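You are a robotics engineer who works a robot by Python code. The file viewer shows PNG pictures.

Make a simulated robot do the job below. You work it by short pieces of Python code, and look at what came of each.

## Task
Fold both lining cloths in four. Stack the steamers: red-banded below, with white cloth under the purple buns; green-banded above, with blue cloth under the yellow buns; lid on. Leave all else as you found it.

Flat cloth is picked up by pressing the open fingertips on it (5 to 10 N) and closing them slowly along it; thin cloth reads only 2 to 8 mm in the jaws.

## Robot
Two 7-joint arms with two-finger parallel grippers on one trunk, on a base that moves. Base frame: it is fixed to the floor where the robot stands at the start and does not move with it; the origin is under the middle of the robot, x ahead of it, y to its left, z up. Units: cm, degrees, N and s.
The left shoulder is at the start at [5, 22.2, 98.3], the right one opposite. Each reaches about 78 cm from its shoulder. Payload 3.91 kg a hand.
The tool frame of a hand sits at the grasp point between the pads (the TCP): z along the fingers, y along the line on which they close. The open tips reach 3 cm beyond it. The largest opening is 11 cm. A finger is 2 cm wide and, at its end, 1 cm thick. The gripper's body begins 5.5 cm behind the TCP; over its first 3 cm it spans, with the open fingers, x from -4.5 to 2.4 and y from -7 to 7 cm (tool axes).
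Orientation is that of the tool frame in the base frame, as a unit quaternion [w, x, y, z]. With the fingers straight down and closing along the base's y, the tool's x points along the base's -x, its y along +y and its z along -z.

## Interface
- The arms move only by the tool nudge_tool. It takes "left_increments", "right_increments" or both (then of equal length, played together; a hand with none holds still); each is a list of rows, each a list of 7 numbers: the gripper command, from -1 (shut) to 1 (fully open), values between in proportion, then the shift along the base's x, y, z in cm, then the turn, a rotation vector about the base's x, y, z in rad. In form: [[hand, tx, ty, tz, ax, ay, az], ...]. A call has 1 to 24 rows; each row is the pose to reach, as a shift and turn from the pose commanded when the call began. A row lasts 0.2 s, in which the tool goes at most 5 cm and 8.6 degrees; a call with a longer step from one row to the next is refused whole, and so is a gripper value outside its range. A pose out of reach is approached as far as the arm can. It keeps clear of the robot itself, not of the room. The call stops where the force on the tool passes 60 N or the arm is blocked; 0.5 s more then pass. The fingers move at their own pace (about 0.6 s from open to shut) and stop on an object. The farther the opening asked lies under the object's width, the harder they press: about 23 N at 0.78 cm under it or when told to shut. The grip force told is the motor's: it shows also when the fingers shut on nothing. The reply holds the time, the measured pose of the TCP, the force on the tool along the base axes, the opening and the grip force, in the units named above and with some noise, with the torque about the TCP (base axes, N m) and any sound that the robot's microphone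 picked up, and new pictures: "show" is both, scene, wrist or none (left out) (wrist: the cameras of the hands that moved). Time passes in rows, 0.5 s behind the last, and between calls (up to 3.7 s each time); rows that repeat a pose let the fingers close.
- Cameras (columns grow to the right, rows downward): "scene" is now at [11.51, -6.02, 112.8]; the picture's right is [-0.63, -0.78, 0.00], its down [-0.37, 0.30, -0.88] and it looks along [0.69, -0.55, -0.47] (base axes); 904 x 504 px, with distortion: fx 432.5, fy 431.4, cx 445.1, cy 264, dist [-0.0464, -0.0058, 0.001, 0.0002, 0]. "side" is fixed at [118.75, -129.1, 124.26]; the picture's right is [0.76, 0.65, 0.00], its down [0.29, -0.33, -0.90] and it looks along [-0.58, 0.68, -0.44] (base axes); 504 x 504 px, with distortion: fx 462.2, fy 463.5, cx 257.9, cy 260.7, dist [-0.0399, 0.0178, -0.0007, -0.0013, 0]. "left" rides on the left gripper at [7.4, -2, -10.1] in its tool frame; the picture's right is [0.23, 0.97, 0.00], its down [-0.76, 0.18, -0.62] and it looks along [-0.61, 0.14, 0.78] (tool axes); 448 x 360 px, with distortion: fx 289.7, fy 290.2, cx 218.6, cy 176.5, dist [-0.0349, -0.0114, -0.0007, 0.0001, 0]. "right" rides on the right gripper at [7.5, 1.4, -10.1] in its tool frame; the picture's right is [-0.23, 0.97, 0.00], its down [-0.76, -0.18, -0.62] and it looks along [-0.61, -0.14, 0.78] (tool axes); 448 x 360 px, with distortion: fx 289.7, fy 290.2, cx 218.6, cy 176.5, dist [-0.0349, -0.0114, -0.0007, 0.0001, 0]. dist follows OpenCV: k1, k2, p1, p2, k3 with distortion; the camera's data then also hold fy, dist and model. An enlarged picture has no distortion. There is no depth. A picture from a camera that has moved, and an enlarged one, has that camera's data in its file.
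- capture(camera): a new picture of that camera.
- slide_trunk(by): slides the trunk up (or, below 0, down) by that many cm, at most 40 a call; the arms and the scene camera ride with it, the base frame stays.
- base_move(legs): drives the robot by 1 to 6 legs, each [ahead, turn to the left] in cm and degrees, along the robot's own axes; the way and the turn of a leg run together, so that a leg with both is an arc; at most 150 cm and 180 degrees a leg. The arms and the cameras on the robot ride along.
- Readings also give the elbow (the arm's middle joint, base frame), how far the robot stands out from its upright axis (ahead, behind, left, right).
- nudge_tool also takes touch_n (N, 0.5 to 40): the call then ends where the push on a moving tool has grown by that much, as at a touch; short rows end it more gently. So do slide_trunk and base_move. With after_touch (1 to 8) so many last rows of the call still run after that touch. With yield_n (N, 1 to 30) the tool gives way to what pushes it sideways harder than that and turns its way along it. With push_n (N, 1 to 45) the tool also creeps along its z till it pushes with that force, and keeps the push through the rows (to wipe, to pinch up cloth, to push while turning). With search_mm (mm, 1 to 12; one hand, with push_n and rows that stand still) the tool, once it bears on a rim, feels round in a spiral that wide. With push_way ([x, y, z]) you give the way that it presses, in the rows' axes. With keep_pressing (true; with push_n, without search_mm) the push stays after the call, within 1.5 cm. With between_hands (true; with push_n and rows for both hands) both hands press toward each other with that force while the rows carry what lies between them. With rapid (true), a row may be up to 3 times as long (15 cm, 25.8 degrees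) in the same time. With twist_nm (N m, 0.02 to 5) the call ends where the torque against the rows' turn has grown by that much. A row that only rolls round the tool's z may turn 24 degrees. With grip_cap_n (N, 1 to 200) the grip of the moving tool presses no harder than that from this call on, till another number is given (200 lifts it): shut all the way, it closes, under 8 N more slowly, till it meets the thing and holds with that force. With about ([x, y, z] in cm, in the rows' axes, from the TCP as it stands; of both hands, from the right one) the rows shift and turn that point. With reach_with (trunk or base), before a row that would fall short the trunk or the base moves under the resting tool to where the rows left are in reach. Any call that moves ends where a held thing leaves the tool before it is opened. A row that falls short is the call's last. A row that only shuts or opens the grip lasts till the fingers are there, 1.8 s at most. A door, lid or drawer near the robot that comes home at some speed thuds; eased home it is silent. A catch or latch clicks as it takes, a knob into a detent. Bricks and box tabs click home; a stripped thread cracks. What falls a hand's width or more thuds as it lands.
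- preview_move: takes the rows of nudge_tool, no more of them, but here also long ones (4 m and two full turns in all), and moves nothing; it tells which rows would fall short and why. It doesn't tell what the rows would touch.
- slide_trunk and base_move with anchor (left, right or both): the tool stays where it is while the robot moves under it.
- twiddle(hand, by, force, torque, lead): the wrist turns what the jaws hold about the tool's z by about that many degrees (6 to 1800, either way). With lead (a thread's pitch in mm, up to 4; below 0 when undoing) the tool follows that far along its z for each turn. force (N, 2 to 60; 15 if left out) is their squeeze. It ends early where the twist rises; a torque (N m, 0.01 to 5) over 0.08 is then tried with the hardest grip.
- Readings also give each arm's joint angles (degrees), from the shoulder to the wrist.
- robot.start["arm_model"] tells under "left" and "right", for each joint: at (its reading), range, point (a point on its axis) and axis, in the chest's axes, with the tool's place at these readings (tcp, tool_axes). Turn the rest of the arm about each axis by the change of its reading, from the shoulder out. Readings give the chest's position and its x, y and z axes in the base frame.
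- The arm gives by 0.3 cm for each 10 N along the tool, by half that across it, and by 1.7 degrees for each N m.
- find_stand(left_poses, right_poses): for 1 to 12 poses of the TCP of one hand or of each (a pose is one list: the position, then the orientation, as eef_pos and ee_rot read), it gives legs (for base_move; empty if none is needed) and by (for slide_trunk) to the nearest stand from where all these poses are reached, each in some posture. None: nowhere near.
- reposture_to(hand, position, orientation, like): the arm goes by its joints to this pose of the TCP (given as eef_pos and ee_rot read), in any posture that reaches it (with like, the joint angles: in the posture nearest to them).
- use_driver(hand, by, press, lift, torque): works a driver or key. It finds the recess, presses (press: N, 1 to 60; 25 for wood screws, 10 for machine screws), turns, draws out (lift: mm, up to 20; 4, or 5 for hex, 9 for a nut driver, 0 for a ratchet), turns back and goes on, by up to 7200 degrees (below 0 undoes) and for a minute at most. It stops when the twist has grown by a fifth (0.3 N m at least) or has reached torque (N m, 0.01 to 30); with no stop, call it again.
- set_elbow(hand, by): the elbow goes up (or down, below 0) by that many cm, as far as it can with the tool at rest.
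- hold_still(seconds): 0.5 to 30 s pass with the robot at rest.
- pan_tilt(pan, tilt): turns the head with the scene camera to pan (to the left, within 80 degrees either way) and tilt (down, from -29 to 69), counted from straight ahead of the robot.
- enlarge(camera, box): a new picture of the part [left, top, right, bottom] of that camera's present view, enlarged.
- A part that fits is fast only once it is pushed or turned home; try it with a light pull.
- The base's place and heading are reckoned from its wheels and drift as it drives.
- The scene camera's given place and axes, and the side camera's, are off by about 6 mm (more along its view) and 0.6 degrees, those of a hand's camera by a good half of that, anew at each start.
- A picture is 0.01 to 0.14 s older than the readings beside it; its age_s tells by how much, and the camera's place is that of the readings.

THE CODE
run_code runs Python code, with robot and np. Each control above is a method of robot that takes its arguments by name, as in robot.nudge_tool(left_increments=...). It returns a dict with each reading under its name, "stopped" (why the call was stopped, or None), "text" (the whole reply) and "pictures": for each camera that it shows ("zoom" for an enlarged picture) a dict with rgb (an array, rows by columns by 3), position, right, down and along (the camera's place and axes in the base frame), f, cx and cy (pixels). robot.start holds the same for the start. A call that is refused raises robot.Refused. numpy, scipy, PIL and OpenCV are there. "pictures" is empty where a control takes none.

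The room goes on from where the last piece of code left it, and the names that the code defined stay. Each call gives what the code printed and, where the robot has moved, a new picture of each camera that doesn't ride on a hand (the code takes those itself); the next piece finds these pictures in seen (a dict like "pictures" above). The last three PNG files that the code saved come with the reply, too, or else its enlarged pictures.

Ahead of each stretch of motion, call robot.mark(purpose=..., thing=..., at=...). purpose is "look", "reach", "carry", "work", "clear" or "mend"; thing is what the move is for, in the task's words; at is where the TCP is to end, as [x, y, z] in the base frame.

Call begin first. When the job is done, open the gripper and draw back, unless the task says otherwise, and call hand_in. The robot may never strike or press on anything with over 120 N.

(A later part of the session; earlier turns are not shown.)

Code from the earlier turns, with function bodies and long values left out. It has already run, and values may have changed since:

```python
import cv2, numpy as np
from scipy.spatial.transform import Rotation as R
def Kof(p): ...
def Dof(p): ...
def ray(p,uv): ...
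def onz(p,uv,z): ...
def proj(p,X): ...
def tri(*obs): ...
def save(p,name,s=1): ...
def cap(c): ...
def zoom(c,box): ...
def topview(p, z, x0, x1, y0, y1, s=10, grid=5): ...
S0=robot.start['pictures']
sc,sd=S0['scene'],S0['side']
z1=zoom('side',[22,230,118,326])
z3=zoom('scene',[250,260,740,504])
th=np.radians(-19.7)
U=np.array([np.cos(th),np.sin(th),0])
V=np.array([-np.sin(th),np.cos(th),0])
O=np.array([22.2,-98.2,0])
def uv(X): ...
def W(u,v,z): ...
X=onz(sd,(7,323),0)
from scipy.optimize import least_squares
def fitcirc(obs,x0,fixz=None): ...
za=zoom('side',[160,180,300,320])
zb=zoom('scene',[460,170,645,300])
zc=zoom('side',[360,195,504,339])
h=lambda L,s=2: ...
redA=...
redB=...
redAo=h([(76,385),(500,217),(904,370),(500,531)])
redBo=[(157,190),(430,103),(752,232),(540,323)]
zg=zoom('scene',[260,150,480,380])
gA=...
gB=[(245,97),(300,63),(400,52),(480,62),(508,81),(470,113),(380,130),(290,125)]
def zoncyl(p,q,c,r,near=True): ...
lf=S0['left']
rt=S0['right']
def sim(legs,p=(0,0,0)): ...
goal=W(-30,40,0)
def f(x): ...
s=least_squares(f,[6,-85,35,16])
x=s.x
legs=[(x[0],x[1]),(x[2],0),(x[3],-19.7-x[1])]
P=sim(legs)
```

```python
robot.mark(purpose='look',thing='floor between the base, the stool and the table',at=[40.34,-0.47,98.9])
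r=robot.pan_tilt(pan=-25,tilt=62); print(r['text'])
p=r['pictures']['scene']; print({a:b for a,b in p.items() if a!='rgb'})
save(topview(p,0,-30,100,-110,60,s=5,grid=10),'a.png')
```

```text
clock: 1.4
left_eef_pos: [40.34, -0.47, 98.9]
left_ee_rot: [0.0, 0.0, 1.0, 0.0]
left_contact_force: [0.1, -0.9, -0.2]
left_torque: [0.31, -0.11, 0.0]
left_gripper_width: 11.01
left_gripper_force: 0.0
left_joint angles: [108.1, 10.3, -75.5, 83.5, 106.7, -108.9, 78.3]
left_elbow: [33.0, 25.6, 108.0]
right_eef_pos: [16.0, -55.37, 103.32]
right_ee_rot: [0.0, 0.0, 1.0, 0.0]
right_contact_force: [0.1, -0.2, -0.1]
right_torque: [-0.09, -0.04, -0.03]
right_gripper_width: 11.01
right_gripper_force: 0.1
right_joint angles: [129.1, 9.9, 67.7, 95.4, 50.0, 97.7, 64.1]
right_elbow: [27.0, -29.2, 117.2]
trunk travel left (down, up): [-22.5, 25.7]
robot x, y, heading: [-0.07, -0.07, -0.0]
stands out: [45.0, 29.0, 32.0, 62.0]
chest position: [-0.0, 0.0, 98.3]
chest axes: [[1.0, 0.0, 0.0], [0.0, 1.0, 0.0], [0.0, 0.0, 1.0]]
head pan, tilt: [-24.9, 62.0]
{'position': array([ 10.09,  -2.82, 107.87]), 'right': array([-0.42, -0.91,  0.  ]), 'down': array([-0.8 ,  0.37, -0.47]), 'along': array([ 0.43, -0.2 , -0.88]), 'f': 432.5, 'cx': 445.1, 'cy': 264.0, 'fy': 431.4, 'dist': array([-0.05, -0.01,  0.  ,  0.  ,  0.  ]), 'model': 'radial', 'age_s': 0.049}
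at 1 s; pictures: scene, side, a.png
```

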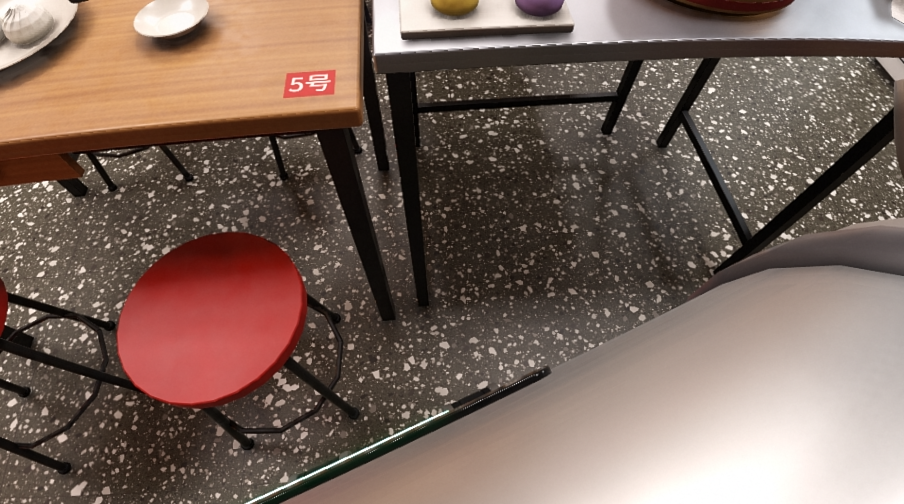

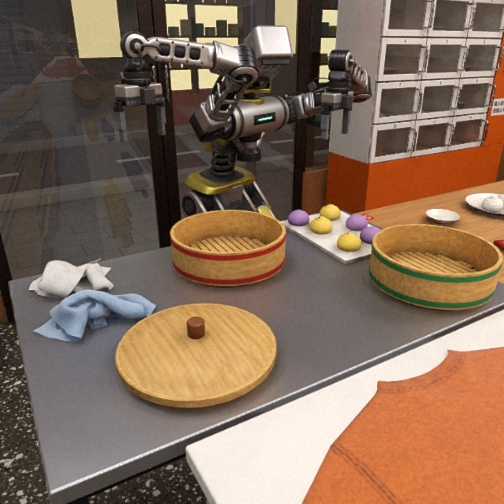

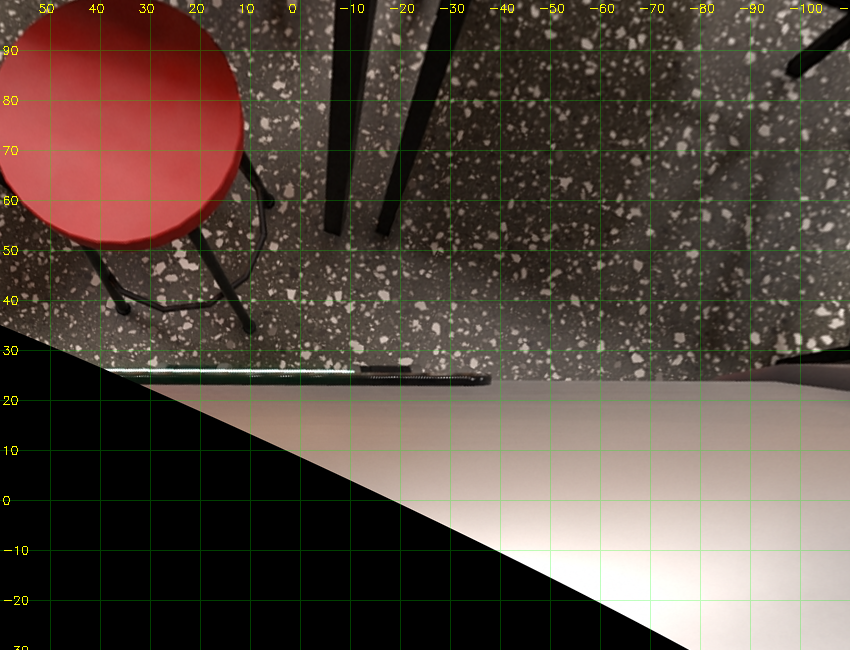

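```python
ST={}
def upd(r):
    for k,v in r.items():
        if k not in('pictures','text'): ST[k]=v
    return r
upd(r)
def q2R(q): return R.from_quat([q[1],q[2],q[3],q[0]])
def R2q(r): q=r.as_quat(); return [float(q[3]),float(q[0]),float(q[1]),float(q[2])]
def pos(h): return np.array(ST[h+'_eef_pos'],float)
def rot(h): return q2R(ST[h+'_ee_rot'])
CMD={h:dict(p=pos(h),r=rot(h),g=1.0) for h in('left','right')}
def sync(h): CMD[h]['p']=pos(h); CMD[h]['r']=rot(h)
def G(w): return float(np.clip(w/5.5-1,-1,1))
def brief(r=None):
    for h in('left','right'):
        print(h,'uvz',uv(pos(h)),'F',ST[h+'_contact_force'],'w',ST[h+'_gripper_width'],'gf',ST[h+'_gripper_force'],'J',ST[h+'_joint angles'],'elb',uv(ST[h+'_elbow']).round(0))
    print('stopped',ST.get('stopped'),'clock',ST['clock'])
    if r is not None:
        for l in r['text'].split('\n'):
            if not any(l.startswith(k) for k in('left_','right_','clock','trunk travel','robot x','stands out','chest ','head pan')): print('  >',l)
from scipy.spatial.transform import Slerp
from scipy.interpolate import PchipInterpolator
def plan(ways,v=3.5,w=7.0,n=None,hold=0,ease=True):
    """ways: {hand:[(p,r,g),...]} same number of way points per hand; None keeps the value. Gives absolute rows."""
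    K={}
    for h,L in ways.items():
        P=[CMD[h]['p']];Q=[CMD[h]['r']];Gs=[CMD[h]['g']]
        for p,q,g in L:
            P.append(P[-1] if p is None else np.array(p,float));Q.append(Q[-1] if q is None else q);Gs.append(Gs[-1] if g is None else g)
        K[h]=(np.array(P),R.concatenate(Q),np.array(Gs))
    m=len(next(iter(K.values()))[0]); vs=np.broadcast_to(v,(m-1,))
    d=np.array([max(max(np.linalg.norm(P[i+1]-P[i])/vs[i],np.degrees((Q[i+1]*Q[i].inv()).magnitude())/w,0.3) for P,Q,_ in K.values()) for i in range(m-1)])
    T=np.r_[0,np.cumsum(d)]
    N=n or int(np.ceil(T[-1]+(1.5 if ease else 0)))
    while True:
        sp=np.ones(N)
        if ease and N>=4: sp[0]=sp[-1]=.45; sp[1]=sp[-2]=.85
        t=np.cumsum(sp)/sp.sum()*T[-1]; t[-1]=T[-1]; t=np.minimum(t,T[-1]); out={};ok=True
        for h,(P,Q,Gs) in K.items():
            p=PchipInterpolator(T,P)(t) if m>2 else P[0]+np.outer(t/T[-1],P[1]-P[0])
            q=Slerp(T,Q)(t); g=np.interp(t,T,Gs)
            pp=np.vstack([P[0],p]); qq=R.concatenate([Q[0],q])
            if np.linalg.norm(np.diff(pp,axis=0),axis=1).max()>4.9 or np.degrees((qq[1:]*qq[:-1].inv()).magnitude()).max()>8.4: ok=False
            out[h]=[(p[i],q[i],g[i]) for i in range(N)]+[(p[-1],q[-1],g[-1])]*hold
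        if ok: return out
        N+=1
def rel(h,rows): return [[float(g),*map(float,p-CMD[h]['p']),*map(float,(q*CMD[h]['r'].inv()).as_rotvec())] for p,q,g in rows]
def prev(pl):
    N=len(next(iter(pl.values()))); idx=np.unique(np.linspace(0,N-1,min(N,24)).round().astype(int))
    r=robot.preview_move(**{h+'_increments':rel(h,[pl[h][i] for i in idx]) for h in pl}); return r['text']
def run(pl,**kw):
    N=len(next(iter(pl.values()))); k=int(np.ceil(N/24)); cuts=np.linspace(0,N,k+1).round().astype(int)
    for a,b in zip(cuts[:-1],cuts[1:]):
        r=upd(robot.nudge_tool(**{h+'_increments':rel(h,pl[h][a:b]) for h in pl},**kw))
        for h in pl:
            p,q,g=pl[h][b-1]; CMD[h].update(p=p.copy(),r=q,g=g)
            if r['stopped'] or 'push_n' in kw or np.linalg.norm(pos(h)-p)>1.0: sync(h)
        if r['stopped']: break
    return r
def go(left=None,right=None,v=3.5,w=7.0,n=None,hold=0,ease=True,**kw):
    ways={h:L for h,L in(('left',left),('right',right)) if L is not None}
    return run(plan(ways,v,w,n,hold,ease),**kw)
def mark(purpose,thing,at): robot.mark(purpose=purpose,thing=thing,at=[round(float(a),1) for a in at])
pl=plan({'right':[([27,-37,103.3],None,None)]}); print(prev(pl))
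goal=W(-23,32,0)
def mk(x): return [(-8,-45),(3,x[0]),(x[1],0),(18,-19.7+45-x[0]),(x[2],0)]
def f(x):
    e=sim(mk(x))[-1]; return [e[0]-goal[0],e[1]-goal[1],(x[2]-6)]
x=least_squares(f,[-45,45,6]).x; legs=[[round(float(a),1),round(float(b),1)] for a,b in mk(x)]; print(goal,legs)
for p in sim(legs)[::20]: print(uv([p[0],p[1],0])[:2],round(np.degrees(p[2])+19.7))
```

```text
every row is in reach
[ 11.33 -60.32   0.  ] [[-8.0, -45.0], [3.0, -42.8], [44.9, 0.0], [18.0, 68.1], [6.0, 0.0]]
[-54.19  84.9 ] 19
[-58.13  84.4 ] -4
[-61.72  85.32] -26
[-60.53  84.42] -48
[-59.36  82.18] -68
[-50.99  61.35] -68
[-42.86  41.14] -66
[-37.08  34.41] -32
[-28.83  32.06] 0
[-25.83  32.06] 0
at 1 s; pictures: scene, side
```

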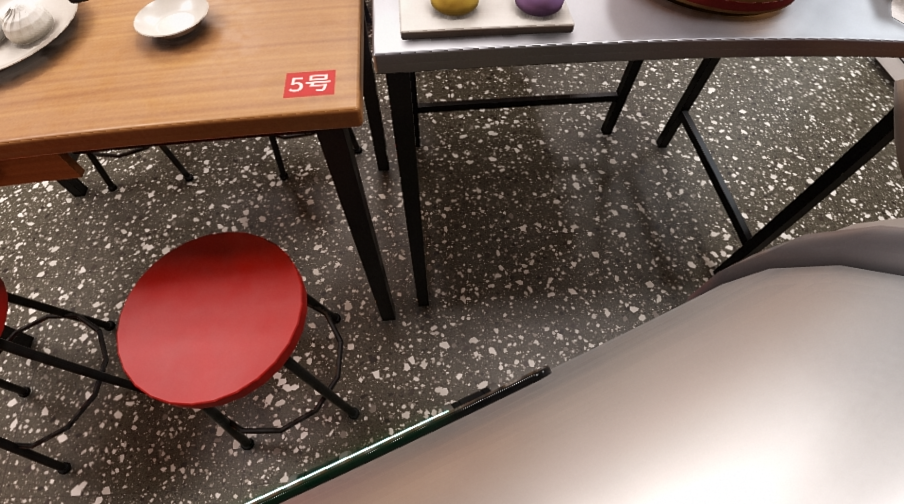

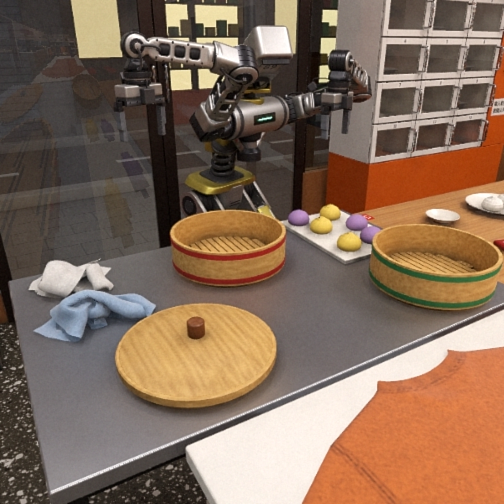

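```python
for q in [(330,200),(368,205)]:
    o,d=ray(sd,q); print([uv(o+d*t).round(0) for t in (250,280,310,340,370)])
o,d=ray(sd,(330,200)); t=(-119-uv(o)[0])/(d@U); vv=uv(o+d*t)[1]; print('locker side at v',vv)
if vv>135:
    mark('reach','white cloth',W(4,-5,103.3))
    r=run(pl); brief(r)
    r=upd(robot.base_move(legs=legs)); print(r['text'])
    for h in CMD: sync(h)
```

```text
[array([-83., 153.,  45.]), array([-105.,  171.,   36.]), array([-127.,  189.,   26.]), array([-149.,  207.,   17.]), array([-171.,  224.,    7.])]
[array([-69., 167.,  44.]), array([-90., 187.,  34.]), array([-110.,  207.,   25.]), array([-131.,  227.,   15.]), array([-151.,  246.,    6.])]
locker side at v 181.96600022256962
left uvz [-15.86  98.12  98.91] F [1.1, -2.6, -0.1] w 11.01 gf 0.1 J [108.1, 10.3, -75.5, 83.6, 106.6, -108.9, 78.4] elb [-32. 120. 108.]
right uvz [-16.14  58.99 103.29] F [-0.1, -1.0, -0.9] w 11.01 gf 0.1 J [110.3, -23.6, 59.5, 112.9, 54.7, 115.1, 77.5] elb [-21.  84. 109.]
stopped None clock 3.3
  > right joints allow a turn about the tool's z of: [90.0, -250.0]
clock: 13.8
left_eef_pos: [49.47, -75.78, 98.87]
left_ee_rot: [0.0, 0.182, 0.983, 0.0]
left_contact_force: [0.3, -3.9, 0.0]
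left_torque: [0.5, -0.06, 0.1]
left_gripper_width: 11.01
left_gripper_force: 0.0
left_joint angles: [108.0, 10.2, -75.4, 83.6, 106.6, -108.9, 78.4]
left_elbow: [52.0, -48.8, 108.0]
right_eef_pos: [23.8, -105.29, 103.27]
right_ee_rot: [0.0, 0.182, 0.983, 0.0]
right_contact_force: [1.9, -0.1, 0.1]
right_torque: [-0.08, 0.26, 0.11]
right_gripper_width: 11.01
right_gripper_force: 0.0
right_joint angles: [110.3, -23.5, 59.5, 112.8, 54.7, 115.2, 77.4]
right_elbow: [36.6, -83.1, 109.0]
trunk travel left (down, up): [-22.5, 25.7]
robot x, y, heading: [12.06, -60.61, -20.9]
stands out: [45.0, 29.0, 32.0, 44.0]
chest position: [12.0, -60.89, 98.34]
chest axes: [[0.9339, -0.3575, -0.0003], [0.3575, 0.9339, 0.0], [0.0003, -0.0001, 1.0]]
head pan, tilt: [-24.9, 62.0]
at 14 s; pictures: scene, side
```

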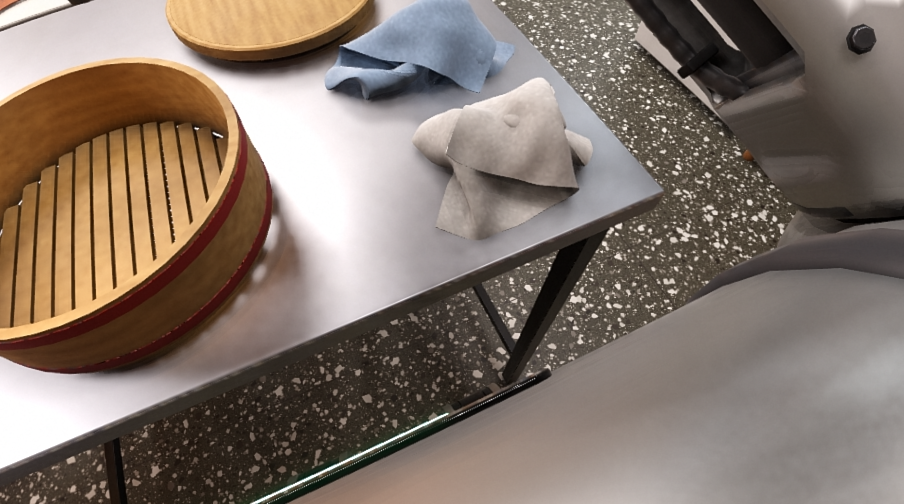

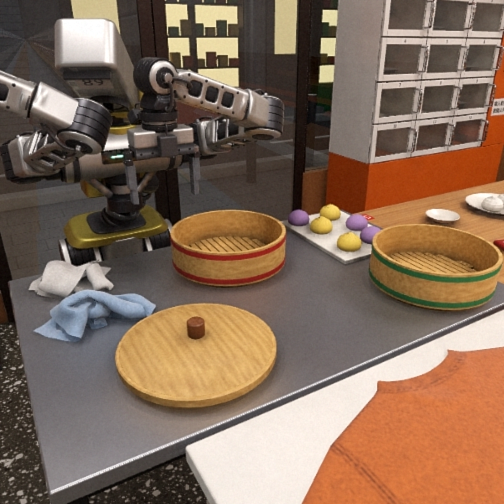

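```python
S1=cap('scene'); D1=cap('side'); L1=cap('left'); R1=cap('right')
print({a:b for a,b in S1.items() if a!='rgb'}); print({a:b for a,b in D1.items() if a!='rgb'})
zw=zoom('scene',[400,65,610,250]); zb_=zoom('scene',[310,0,530,115])
save(zw,'a.png',1.5); save(zb_,'b.png',1.5)
save(np.hstack([L1['rgb'],R1['rgb']]),'c.png',1.6)
```

```text
{'position': array([ 20.42, -67.13, 107.9 ]), 'right': array([-0.72, -0.7 ,  0.  ]), 'down': array([-0.61,  0.63, -0.47]), 'along': array([ 0.33, -0.34, -0.88]), 'f': 432.5, 'cx': 445.1, 'cy': 264.0, 'fy': 431.4, 'dist': array([-0.05, -0.01,  0.  ,  0.  ,  0.  ]), 'model': 'radial', 'age_s': 0.023}
{'position': array([ 118.75, -129.1 ,  124.26]), 'right': array([0.76, 0.65, 0.  ]), 'down': array([ 0.29, -0.33, -0.9 ]), 'along': array([-0.58,  0.68, -0.44]), 'f': 462.2, 'cx': 257.9, 'cy': 260.7, 'fy': 463.5, 'dist': array([-0.04,  0.02, -0.  , -0.  ,  0.  ]), 'model': 'radial', 'age_s': 0.07}
at 14 s; pictures: a.png, b.png, c.png
```

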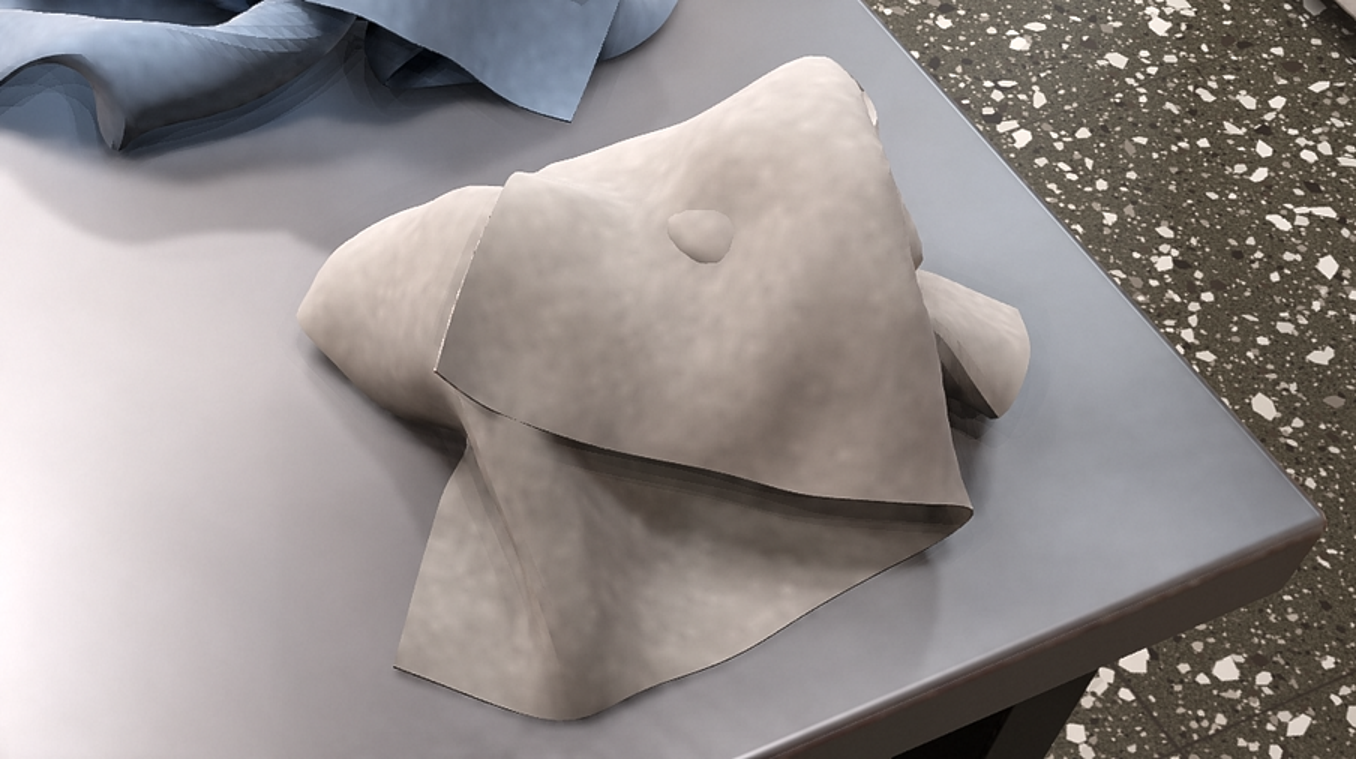

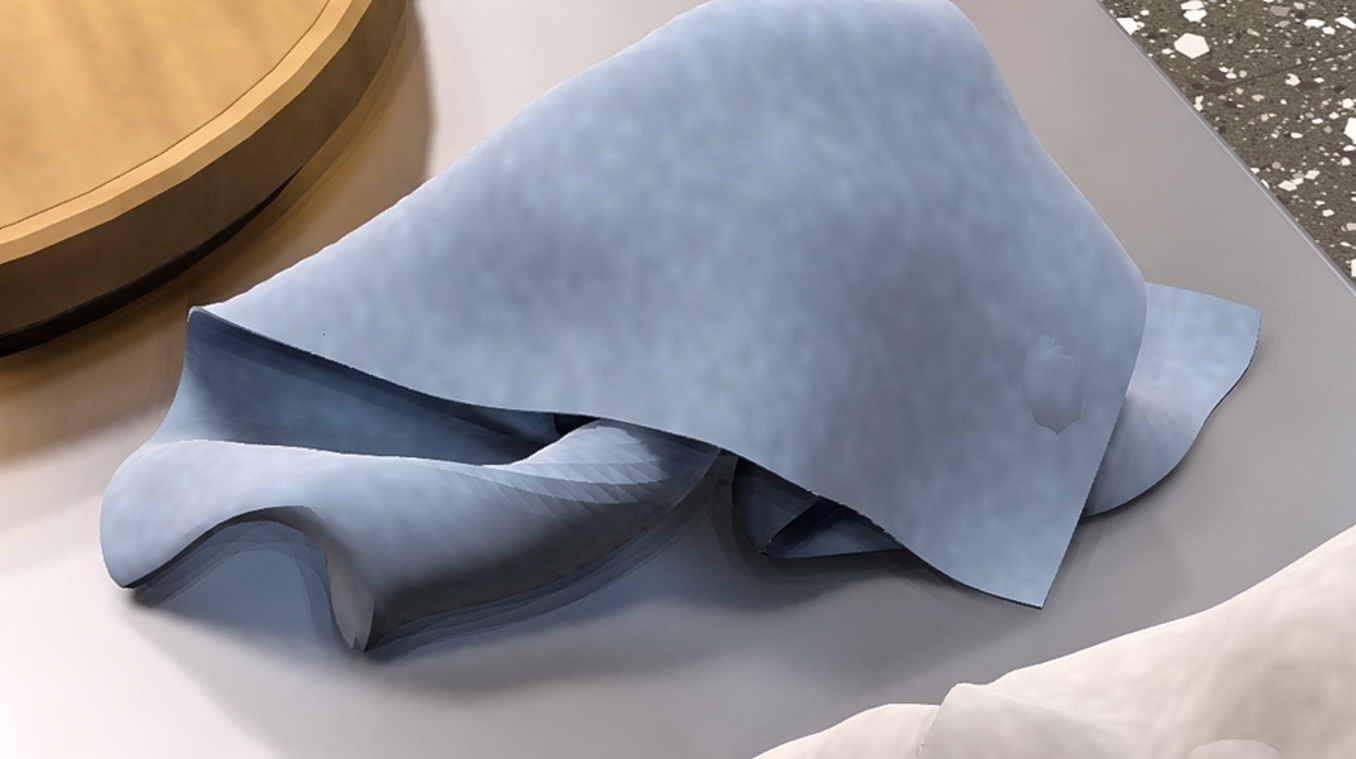

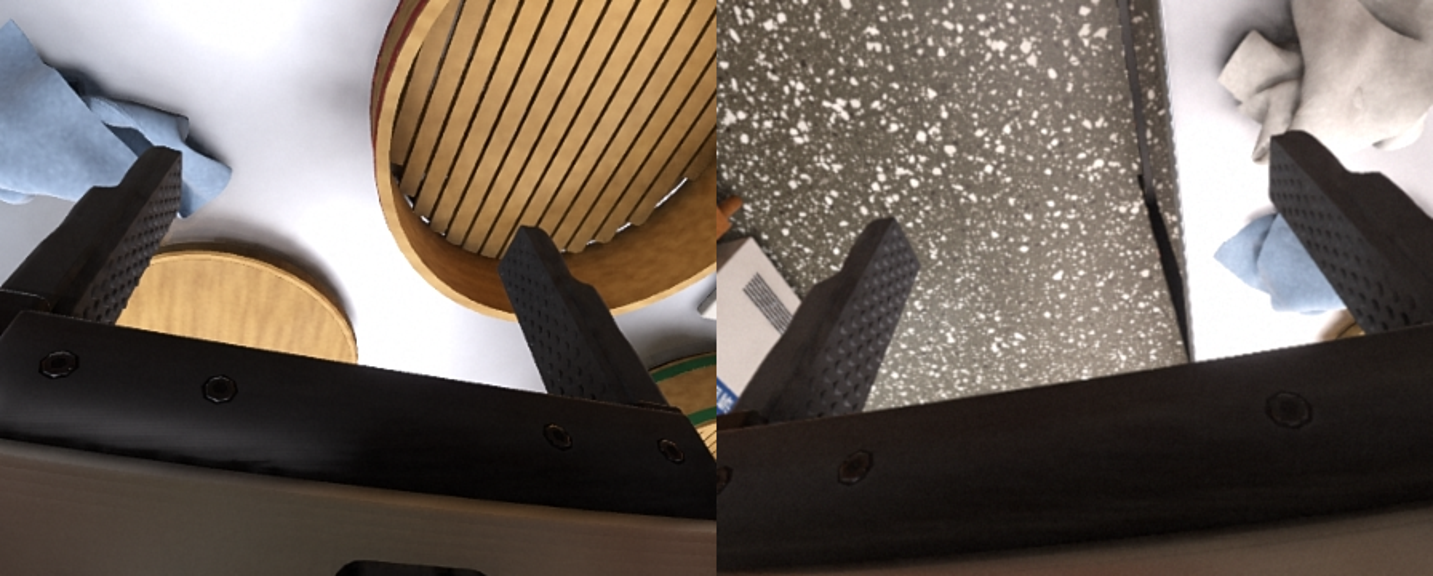

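```python
def hz(q,s): return ((q[0]+.5)/s-.5,(q[1]+.5)/s-.5)
# table edges in the present frame
near=[onz(S1,q,77) for q in [(5,467),(200,390),(400,302),(600,215),(660,190)]]
rgt=[onz(S1,q,77) for q in [(660,188),(600,118),(540,52),(497,4)]]
print('near',[uv(x)[:2] for x in near]); print('right',[uv(x)[:2] for x in rgt])
print('right edge from right cam',[uv(onz(R1,hz((a-716.8,b),1.6),77))[:2] for a,b in [(1160,5),(1177,170),(1195,355)]])
rimS=[(0,112),(60,82),(130,64),(190,72),(221,100),(228,150),(200,220),(130,283),(60,316),(5,328)]
rimL=[hz(q,1.6) for q in [(428,5),(395,90),(392,170),(420,245),(480,296),(650,305),(712,270)]]
for o in ([(S1,rimS)],[(L1,rimL)]):
    x,e=fitcirc(o,[52,-61,85.4,11.6],fixz=85.4); print(uv(x[:3]),x[3],e)
x,e=fitcirc([(S1,rimS),(L1,rimL)],[52,-61,85.4,11.6]); print(uv(x[:3]),x[3],e)
A,e=tri((zw,hz((436,371),1.5)),(z1,hz((822,301),2))); print('A',uv(A),e)
B,e=tri((zw,hz((394,667),1.5)),(z1,hz((937,398),2))); print('B',uv(B),e)
print('B on table',uv(onz(zw,hz((394,667),1.5),77.2)),uv(onz(z1,hz((937,398),2),77.2)))
print('blue corner',tri((zb_,hz((1042,607),1.5)),(L1,hz((10,20),1.6))))
for z in (77.3,78.5,80):
    print(z,[uv(onz(zw,hz(q,1.5),z))[:2] for q in [(436,371),(560,433),(800,494),(972,512),(700,668),(565,719),(394,667)]])
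zr=zoom('right',[300,0,448,120]); save(zr,'a.png',2)
```

```text
near [array([ 1.76, 55.79]), array([ 1.16, 41.59]), array([ 1.14, 26.01]), array([1.01, 7.21]), array([0.86, 0.61])]
right [array([1.04, 0.45]), array([10.68,  0.14]), array([22.11, -0.01]), array([32.35, -0.31])]
right edge from right cam [array([2.65, 0.47]), array([15.2 ,  0.26]), array([38.63, -0.08])]
[16.74 43.69 74.37] 11.443733981732715 0.29010318847192273
[16.27 44.92 85.4 ] 12.805865223438683 0.42255237578133986
[17.59 44.65 84.76] 12.138502953262368 1.0175702101843633
A [ 9.07 18.02 81.96] [0.13, 0.13]
B [ 5.76 20.58 77.65] [0.16, 0.16]
B on table [ 6.05 20.62 77.2 ] [ 4.75 20.59 77.2 ]
blue corner (array([ 43.55, -96.47,  76.81]), [0.32, 0.32])
77.3 [array([12.89, 16.26]), array([10.  , 14.55]), array([ 6.13, 10.6 ]), array([4.03, 7.46]), array([ 3.14, 14.9 ]), array([ 3.29, 18.03]), array([ 5.99, 20.64])]
78.5 [array([11.91, 16.75]), array([ 9.14, 15.11]), array([ 5.41, 11.3 ]), array([3.4 , 8.29]), array([ 2.54, 15.44]), array([ 2.68, 18.45]), array([ 5.28, 20.96])]
80 [array([10.68, 17.35]), array([ 8.05, 15.8 ]), array([ 4.51, 12.19]), array([2.6 , 9.33]), array([ 1.79, 16.12]), array([ 1.93, 18.97]), array([ 4.39, 21.35])]
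at 14 s; pictures: a.png
```

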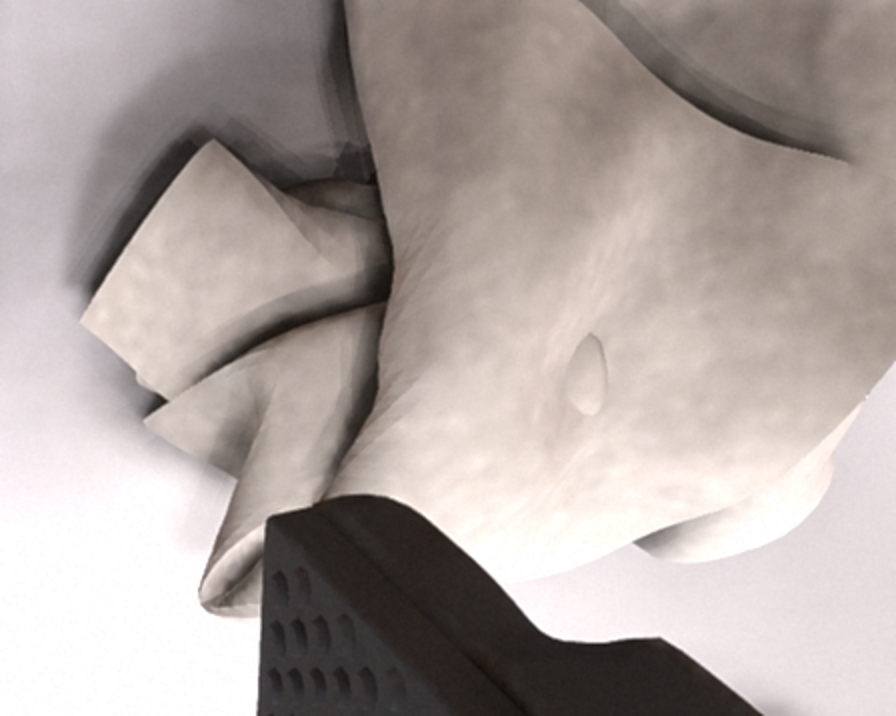

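```python
def dens(L,n=30):
    L=np.array(L,float); return np.vstack([np.linspace(L[i],L[i+1],n) for i in range(len(L)-1)])
def match(p1,q,p2,curve):
    best=None
    for c in dens(curve):
        X,e=tri((p1,q),(p2,c))
        if best is None or e[0]<best[1]: best=(X,e[0])
    return uv(best[0]),best[1]
z4=zoom('side',[70,250,112,292]); save(z4,'a.png',2)
print('A 3 views',tri((zw,hz((436,371),1.5)),(z1,hz((822,301),2)),(zr,hz((850,160),2))))
X,e=tri((zw,hz((436,371),1.5)),(zr,hz((850,160),2)));print('A scene+right',uv(X),e)
hemS=[hz(q,1.5) for q in [(436,371),(465,394),(500,411),(560,433),(620,450),(700,468),(800,494),(972,510)]]
for q in [(850,160),(790,148),(720,120),(660,78),(620,40),(585,2)]:
    print('hem',match(zr,hz(q,2),zw,hemS))
sideD=[hz(q,2) for q in [(822,301),(775,320),(712,345),(690,365),(675,395),(665,425),(620,505)]]
for q in [(445,340),(458,295),(480,240),(503,187)]:
    print('side edge',match(zw,hz(q,1.5),z1,sideD))
```

```text
A 3 views (array([ 36.24, -84.5 ,  81.39]), [0.86, 0.51, 1.19])
A scene+right [ 8.98 17.49 80.68] [0.96, 0.96]
hem (array([ 7.98, 16.69, 80.91]), 0.01)
hem (array([ 7.65, 15.9 , 80.42]), 0.0)
hem (array([ 6.97, 14.8 , 80.05]), 0.01)
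hem (array([ 6.  , 13.66, 79.99]), 0.01)
hem (array([ 5.22, 12.89, 79.98]), 0.01)
hem (array([ 4.41, 12.14, 80.08]), 0.01)
side edge (array([ 9.53, 17.73, 82.19]), 0.0)
side edge (array([10.28, 17.08, 82.43]), 0.0)
side edge (array([11.18, 16.14, 82.69]), 0.01)
side edge (array([12.1 , 15.16, 82.89]), 0.0)
at 14 s; pictures: a.png
```

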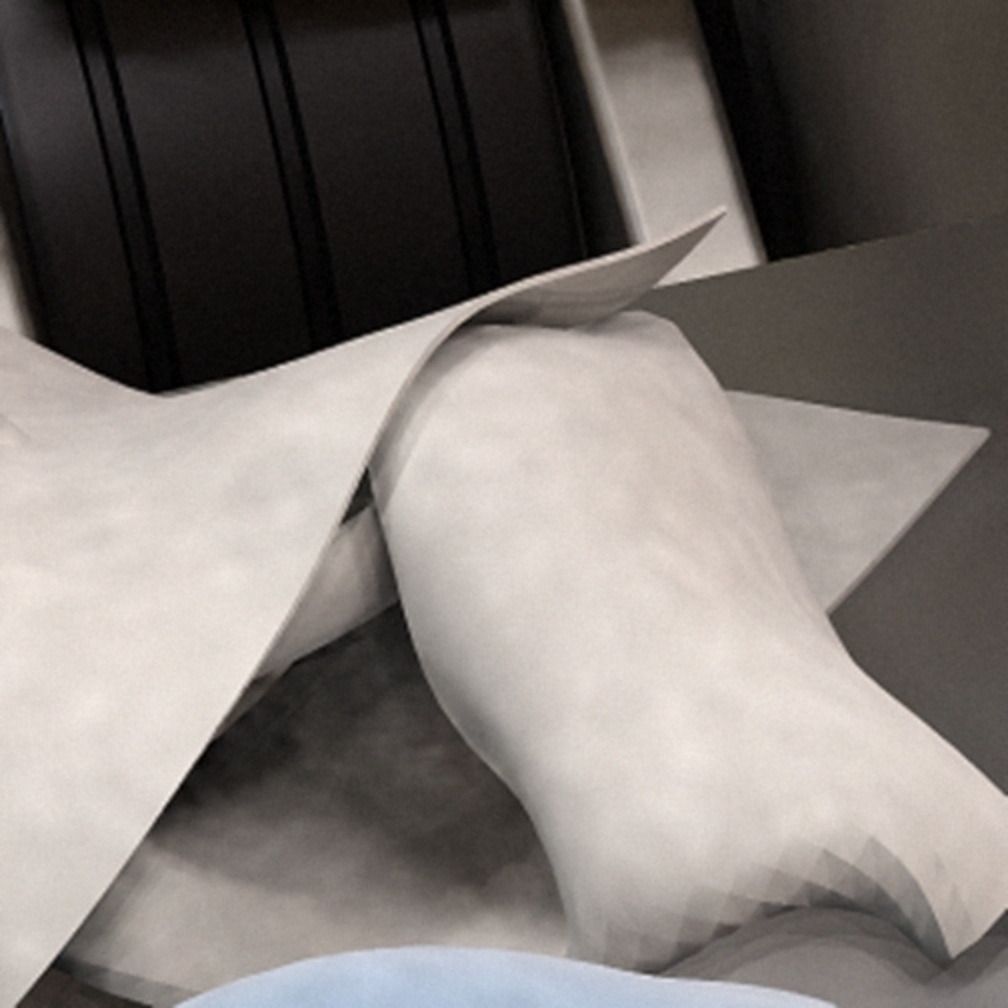

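```python
T3=np.array([U,V,[0,0,1.]]).T
def ori(head,tilt,xdir):
    h,t=np.radians([head,tilt]); z=np.array([np.sin(t)*np.cos(h),np.sin(t)*np.sin(h),-np.cos(t)])
    x=np.array(xdir,float); x=x-z*(x@z); x/=np.linalg.norm(x)
    return R.from_matrix(T3@np.array([x,np.cross(z,x),z]).T)
def tcp(tip,q): return W(*tip)-3*q.apply([0,0,1])
def tip(h): return uv(pos(h)+3*rot(h).apply([0,0,1]))
def axes(h): return (T3.T@rot(h).as_matrix()).T
def fing(h,w=None):
    w=ST[h+'_gripper_width'] if w is None else w
    return np.array([pos(h)+rot(h).apply([a,b*w/2,3]) for b in(-1,1) for a in(-1,1)])
def draw(p,pts,col=(255,0,0),s=1,im=None):
    if im is None:
        im=np.array(p['rgb'],np.uint8); im=cv2.resize(im,None,fx=s,fy=s,interpolation=cv2.INTER_CUBIC)
    for q in proj(p,pts): cv2.circle(im,(int(round((q[0]+.5)*s-.5)),int(round((q[1]+.5)*s-.5))),3,col,-1)
    return im
def zoomat(c,X,half):
    p=cap(c); q=proj(p,X)[0]; d=(np.array(X)-p['position'])@p['along']; k=half*p['f']/d
    H,Wd=p['rgb'].shape[:2]; kx=k*Wd/H
    x0=np.clip(q[0]-kx,0,max(Wd-2*kx,0)); y0=np.clip(q[1]-k,0,max(H-2*k,0))
    return zoom(c,[x0,y0,min(x0+2*kx,Wd),min(y0+2*k,H)])
qA=ori(-73,52,(-0.93,-0.2,-0.28)); tA=np.array([9.0,16.0,81.5])
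preA=tcp(tA,qA)-5.5*qA.apply([0,0,1])
mark('reach','white cloth corner',tcp(tA,qA))
r=upd(robot.slide_trunk(by=12,anchor='both')); brief(r)
for h in CMD: sync(h)
pl=plan({'left':[(W(7,27,94),ori(-73,35,(-0.95,-0.15,-0.2)),G(6)),(preA,qA,G(4))]})
t=prev(pl); print(t)
if 'every row' in t:
    r=run(pl); brief(r)
    print(tip('left'))
    a=zoomat('side',W(*tA),8); b=zoomat('scene',W(*tA),8); c=cap('left')
    save(draw(a,fing('left'),s=2),'a.png'); save(draw(b,fing('left'),s=1.5),'b.png'); save(draw(c,fing('left'),s=2.5),'c.png')
```

```text
left uvz [18.08 30.3  98.78] F [-0.5, -2.7, 0.1] w 11.01 gf 0.0 J [96.5, 13.8, -83.2, 94.6, 97.0, -97.8, 81.6] elb [ 13.  58. 114.]
right uvz [  3.89  -6.14 103.19] F [1.0, 0.5, -0.1] w 11.01 gf 0.0 J [87.3, -23.6, 59.5, 128.3, 72.8, 114.3, 72.3] elb [ 11.  19. 110.]
stopped None clock 16.1
every row is in reach
left uvz [ 7.06 22.42 86.78] F [-0.2, -2.8, 0.5] w 4.02 gf 0.0 J [60.8, 27.4, -91.6, 130.0, 30.1, -51.2, 113.7] elb [ 7. 65. 97.]
right uvz [  3.89  -6.15 103.27] F [1.0, 0.0, 0.1] w 11.01 gf 0.0 J [87.1, -23.6, 59.6, 128.4, 73.0, 114.2, 72.3] elb [ 11.  19. 110.]
stopped None clock 18.6
  > left joints allow a turn about the tool's z of: [360.0, -110.0]
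[ 7.74 20.16 84.93]
at 19 s; pictures: scene, side, a.png, b.png, c.png
```

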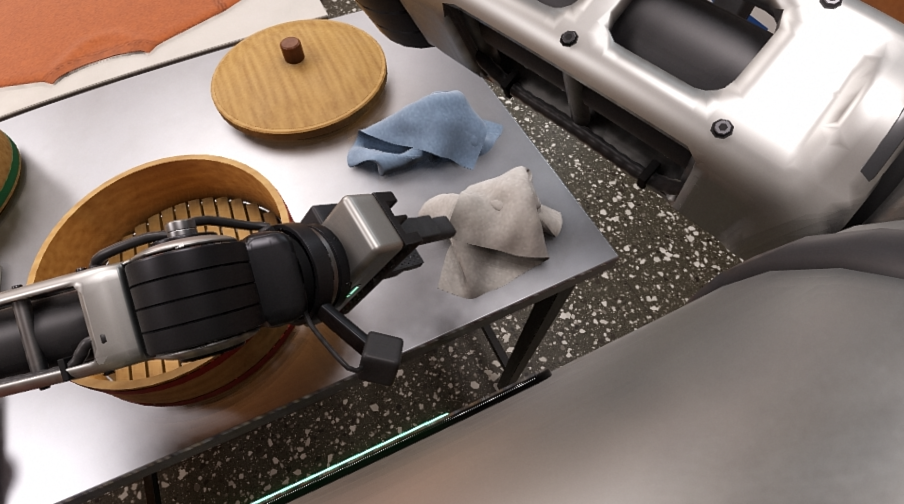

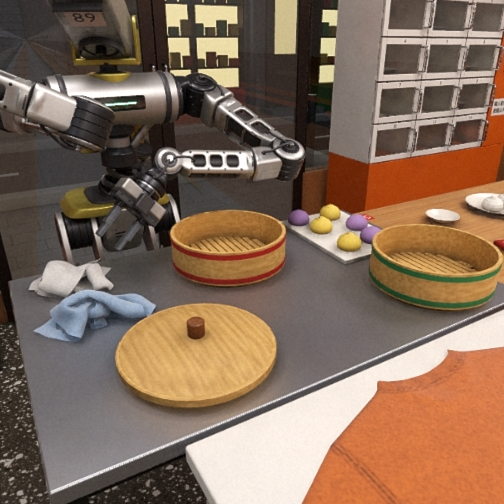

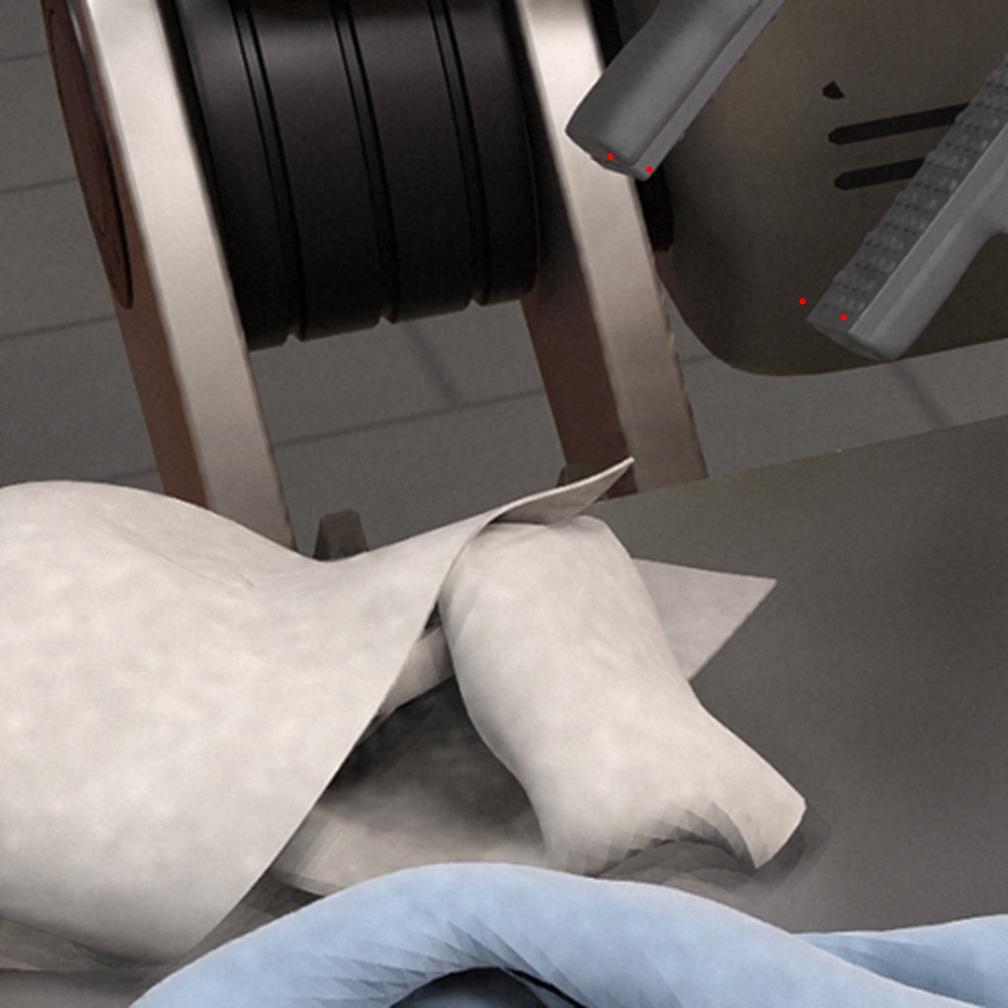

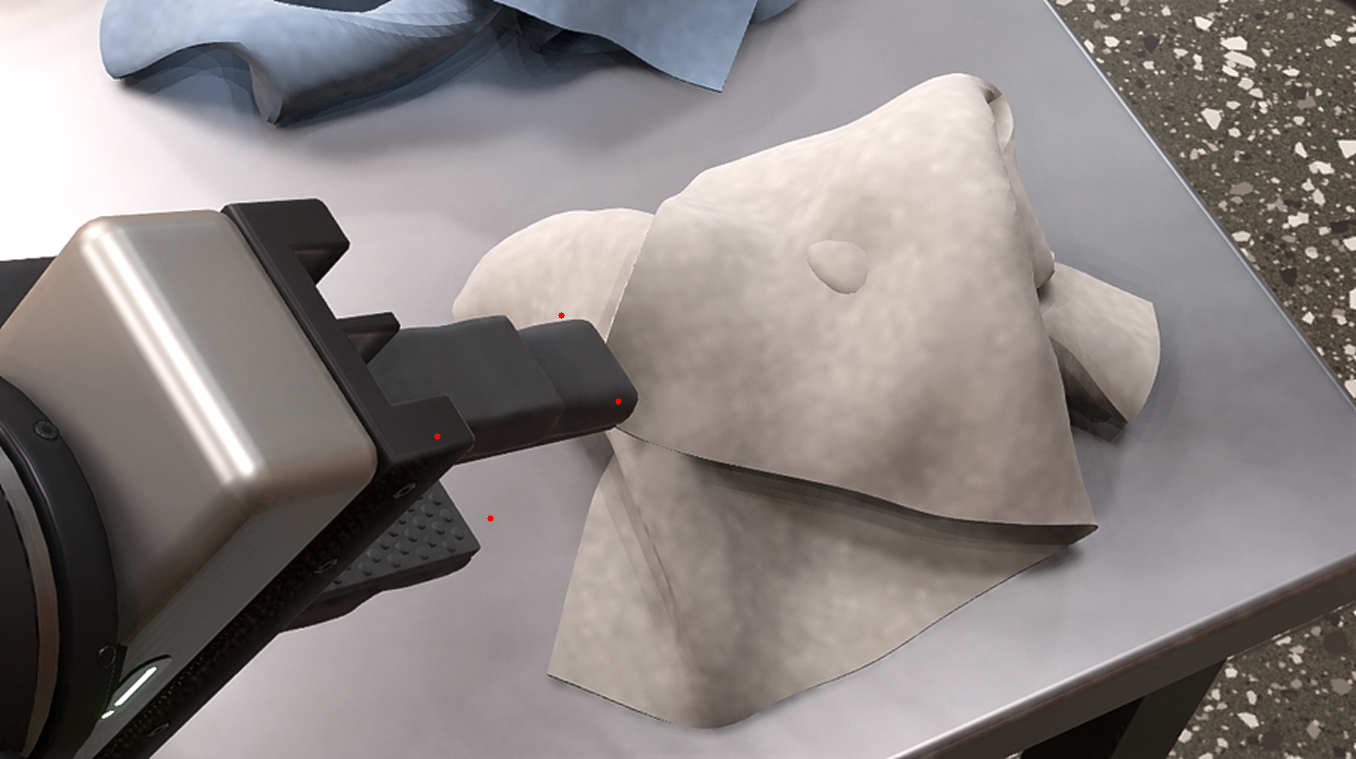

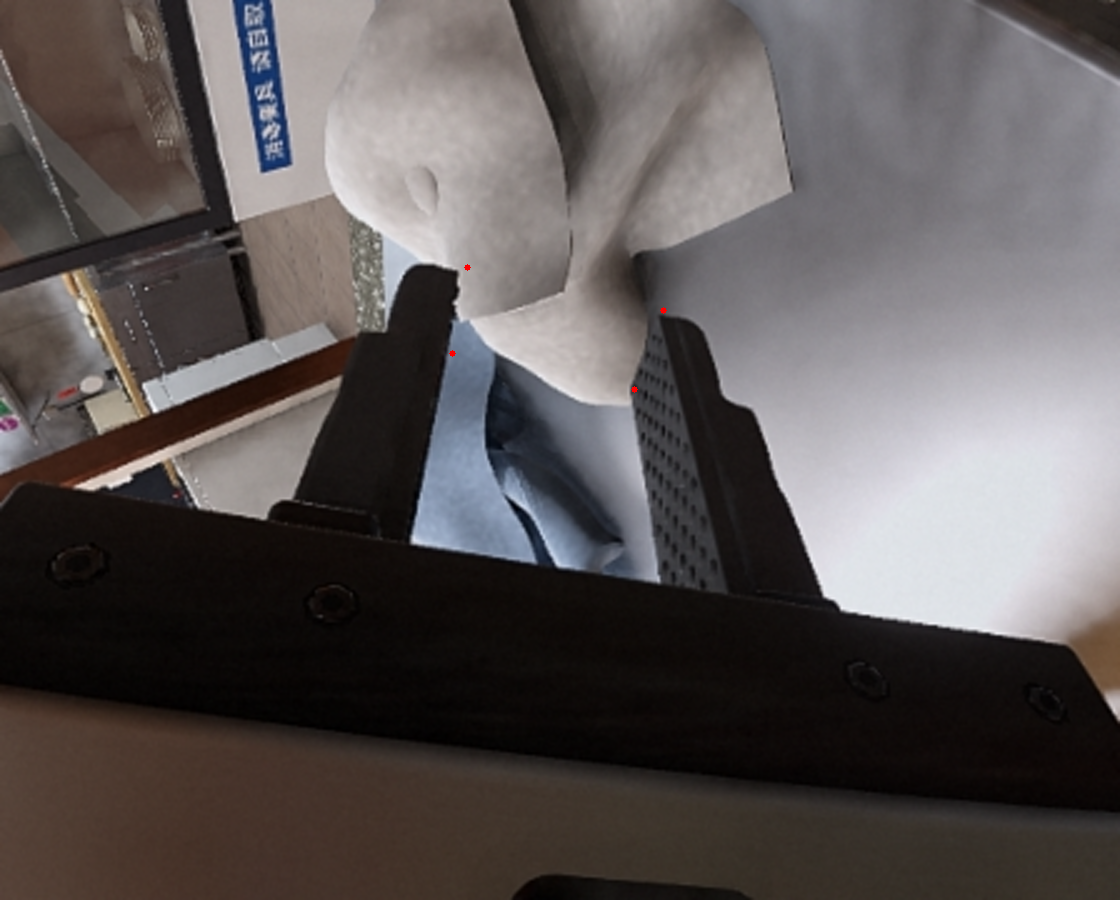

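```python
CAL={k:np.zeros(6) for k in('scene','side','left','right')}
def cor(p,name,c=None):
    c=CAL[name] if c is None else c
    M=np.array([p['right'],p['down'],p['along']],float).T
    M2=M@R.from_rotvec(np.radians(c[3:])).as_matrix()
    q=dict(p); q['position']=np.array(p['position'])+M@c[:3]; q['right'],q['down'],q['along']=M2.T; return q
def lite(p): return {k:v for k,v in p.items() if k!='rgb'}
OBS=[]  # (camera name, raw picture, pixel, point name or known xyz)
def ob(name,p,q,X,s=1): OBS.append((name,lite(p.get('raw',p)),hz(q,s),X))
FREE={}
def bundle():
    names=sorted({o[3] for o in OBS if isinstance(o[3],str)}); cams=list(CAL)
    X0=[tri(*[(cor(o[1],o[0]),o[2]) for o in OBS if isinstance(o[3],str) and o[3]==n])[0] for n in names]
    sig={'scene':[.5,.5,.9,.5,.5,.5],'side':[1,1,1.2,.6,.6,.6],'left':[.3,.3,.45,.3,.3,.3],'right':[.3,.3,.45,.3,.3,.3]}
    def f(x):
        res=[]
        for nm,p,q,X in OBS:
            Xw=x[24+3*names.index(X):27+3*names.index(X)] if isinstance(X,str) else X
            i=cams.index(nm); o,d=ray(cor(p,nm,x[6*i:6*i+6]),q); e=(Xw-o)-d*((Xw-o)@d)
            res+=list(e/0.12)
        for i,nm in enumerate(cams): res+=list(x[6*i:6*i+6]/sig[nm])
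        return np.array(res)
    s=least_squares(f,np.r_[np.concatenate([CAL[k] for k in cams]),np.ravel(X0)],loss='soft_l1')
    for i,nm in enumerate(cams): CAL[nm]=s.x[6*i:6*i+6]; print(nm,CAL[nm])
    for i,n in enumerate(names): FREE[n]=s.x[24+3*i:27+3*i]; print(n,uv(FREE[n]))
    print('res',np.linalg.norm(s.fun[:3*len(OBS)].reshape(-1,3),axis=1)*.12)
F=fing('left'); print(proj(a,F)*2,proj(b,F)*1.5,proj(c,F)*2.5)
ob('side',a,(646,179),F[1],2); ob('side',a,(808,320),F[2],2); ob('side',a,(845,335),F[3],2)
ob('scene',b,(479,548),F[3],1.5)
ob('left',c,(457,270),F[1],2.5); ob('left',c,(660,316),F[3],2.5); ob('left',c,(632,394),F[2],2.5)
ob('side',a,(633,459),'A',2); ob('scene',zw,(436,371),'A',1.5); ob('left',c,(564,291),'A',2.5)
ob('side',a,(776,580),'B',2); ob('scene',zw,(394,667),'B',1.5); ob('scene',b,(549,675),'B',1.5); ob('left',c,(792,191),'B',2.5)
ob('side',z1,(70,625),'C',2); ob('right',zr,(80,321),'C',2); ob('scene',b,(1152,301),'C',1.5)
ob('scene',zb_,(1042,607),'bl1',1.5); ob('left',L1,(10,20),'bl1',1.6); ob('scene',b,(722,92),'bl1',1.5)
ob('scene',sc,(560,174.5),'knob0'); OBS.pop()
S2=seen['scene']; zk=zoom('scene',[265,25,320,75]); zk2=zoom('side',[170,300,222,352]); save(zk,'a.png'); save(zk2,'b.png')
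bundle()
```

```text
[[648.13 168.42]
 [609.8  155.14]
 [842.26 316.35]
 [801.67 300.99]] [[560.53 314.56]
 [617.45 400.37]
 [436.99 435.83]
 [489.64 518.03]] [[451.34 352.15]
 [466.57 266.62]
 [632.89 388.06]
 [662.37 308.75]]
scene [ 0.2  -0.45 -0.1   0.21  0.05  0.06]
side [-0.22 -0.11  0.5   0.3  -0.08 -0.36]
left [ 0.08 -0.1  -0.02  0.07 -0.02 -0.03]
right [-0.2   0.1   0.25 -0.08 -0.12 -0.02]
A [ 9.24 17.81 82.52]
B [ 5.97 20.34 78.3 ]
C [ 8.3   3.27 78.6 ]
bl1 [19.17  9.05 77.7 ]
res [0.33 0.84 0.48 0.03 0.14 0.02 0.04 0.04 0.   0.04 0.07 0.06 0.01 0.06
 0.05 0.04 0.02 0.02 0.01 0.03]
at 19 s; pictures: a.png, b.png
```

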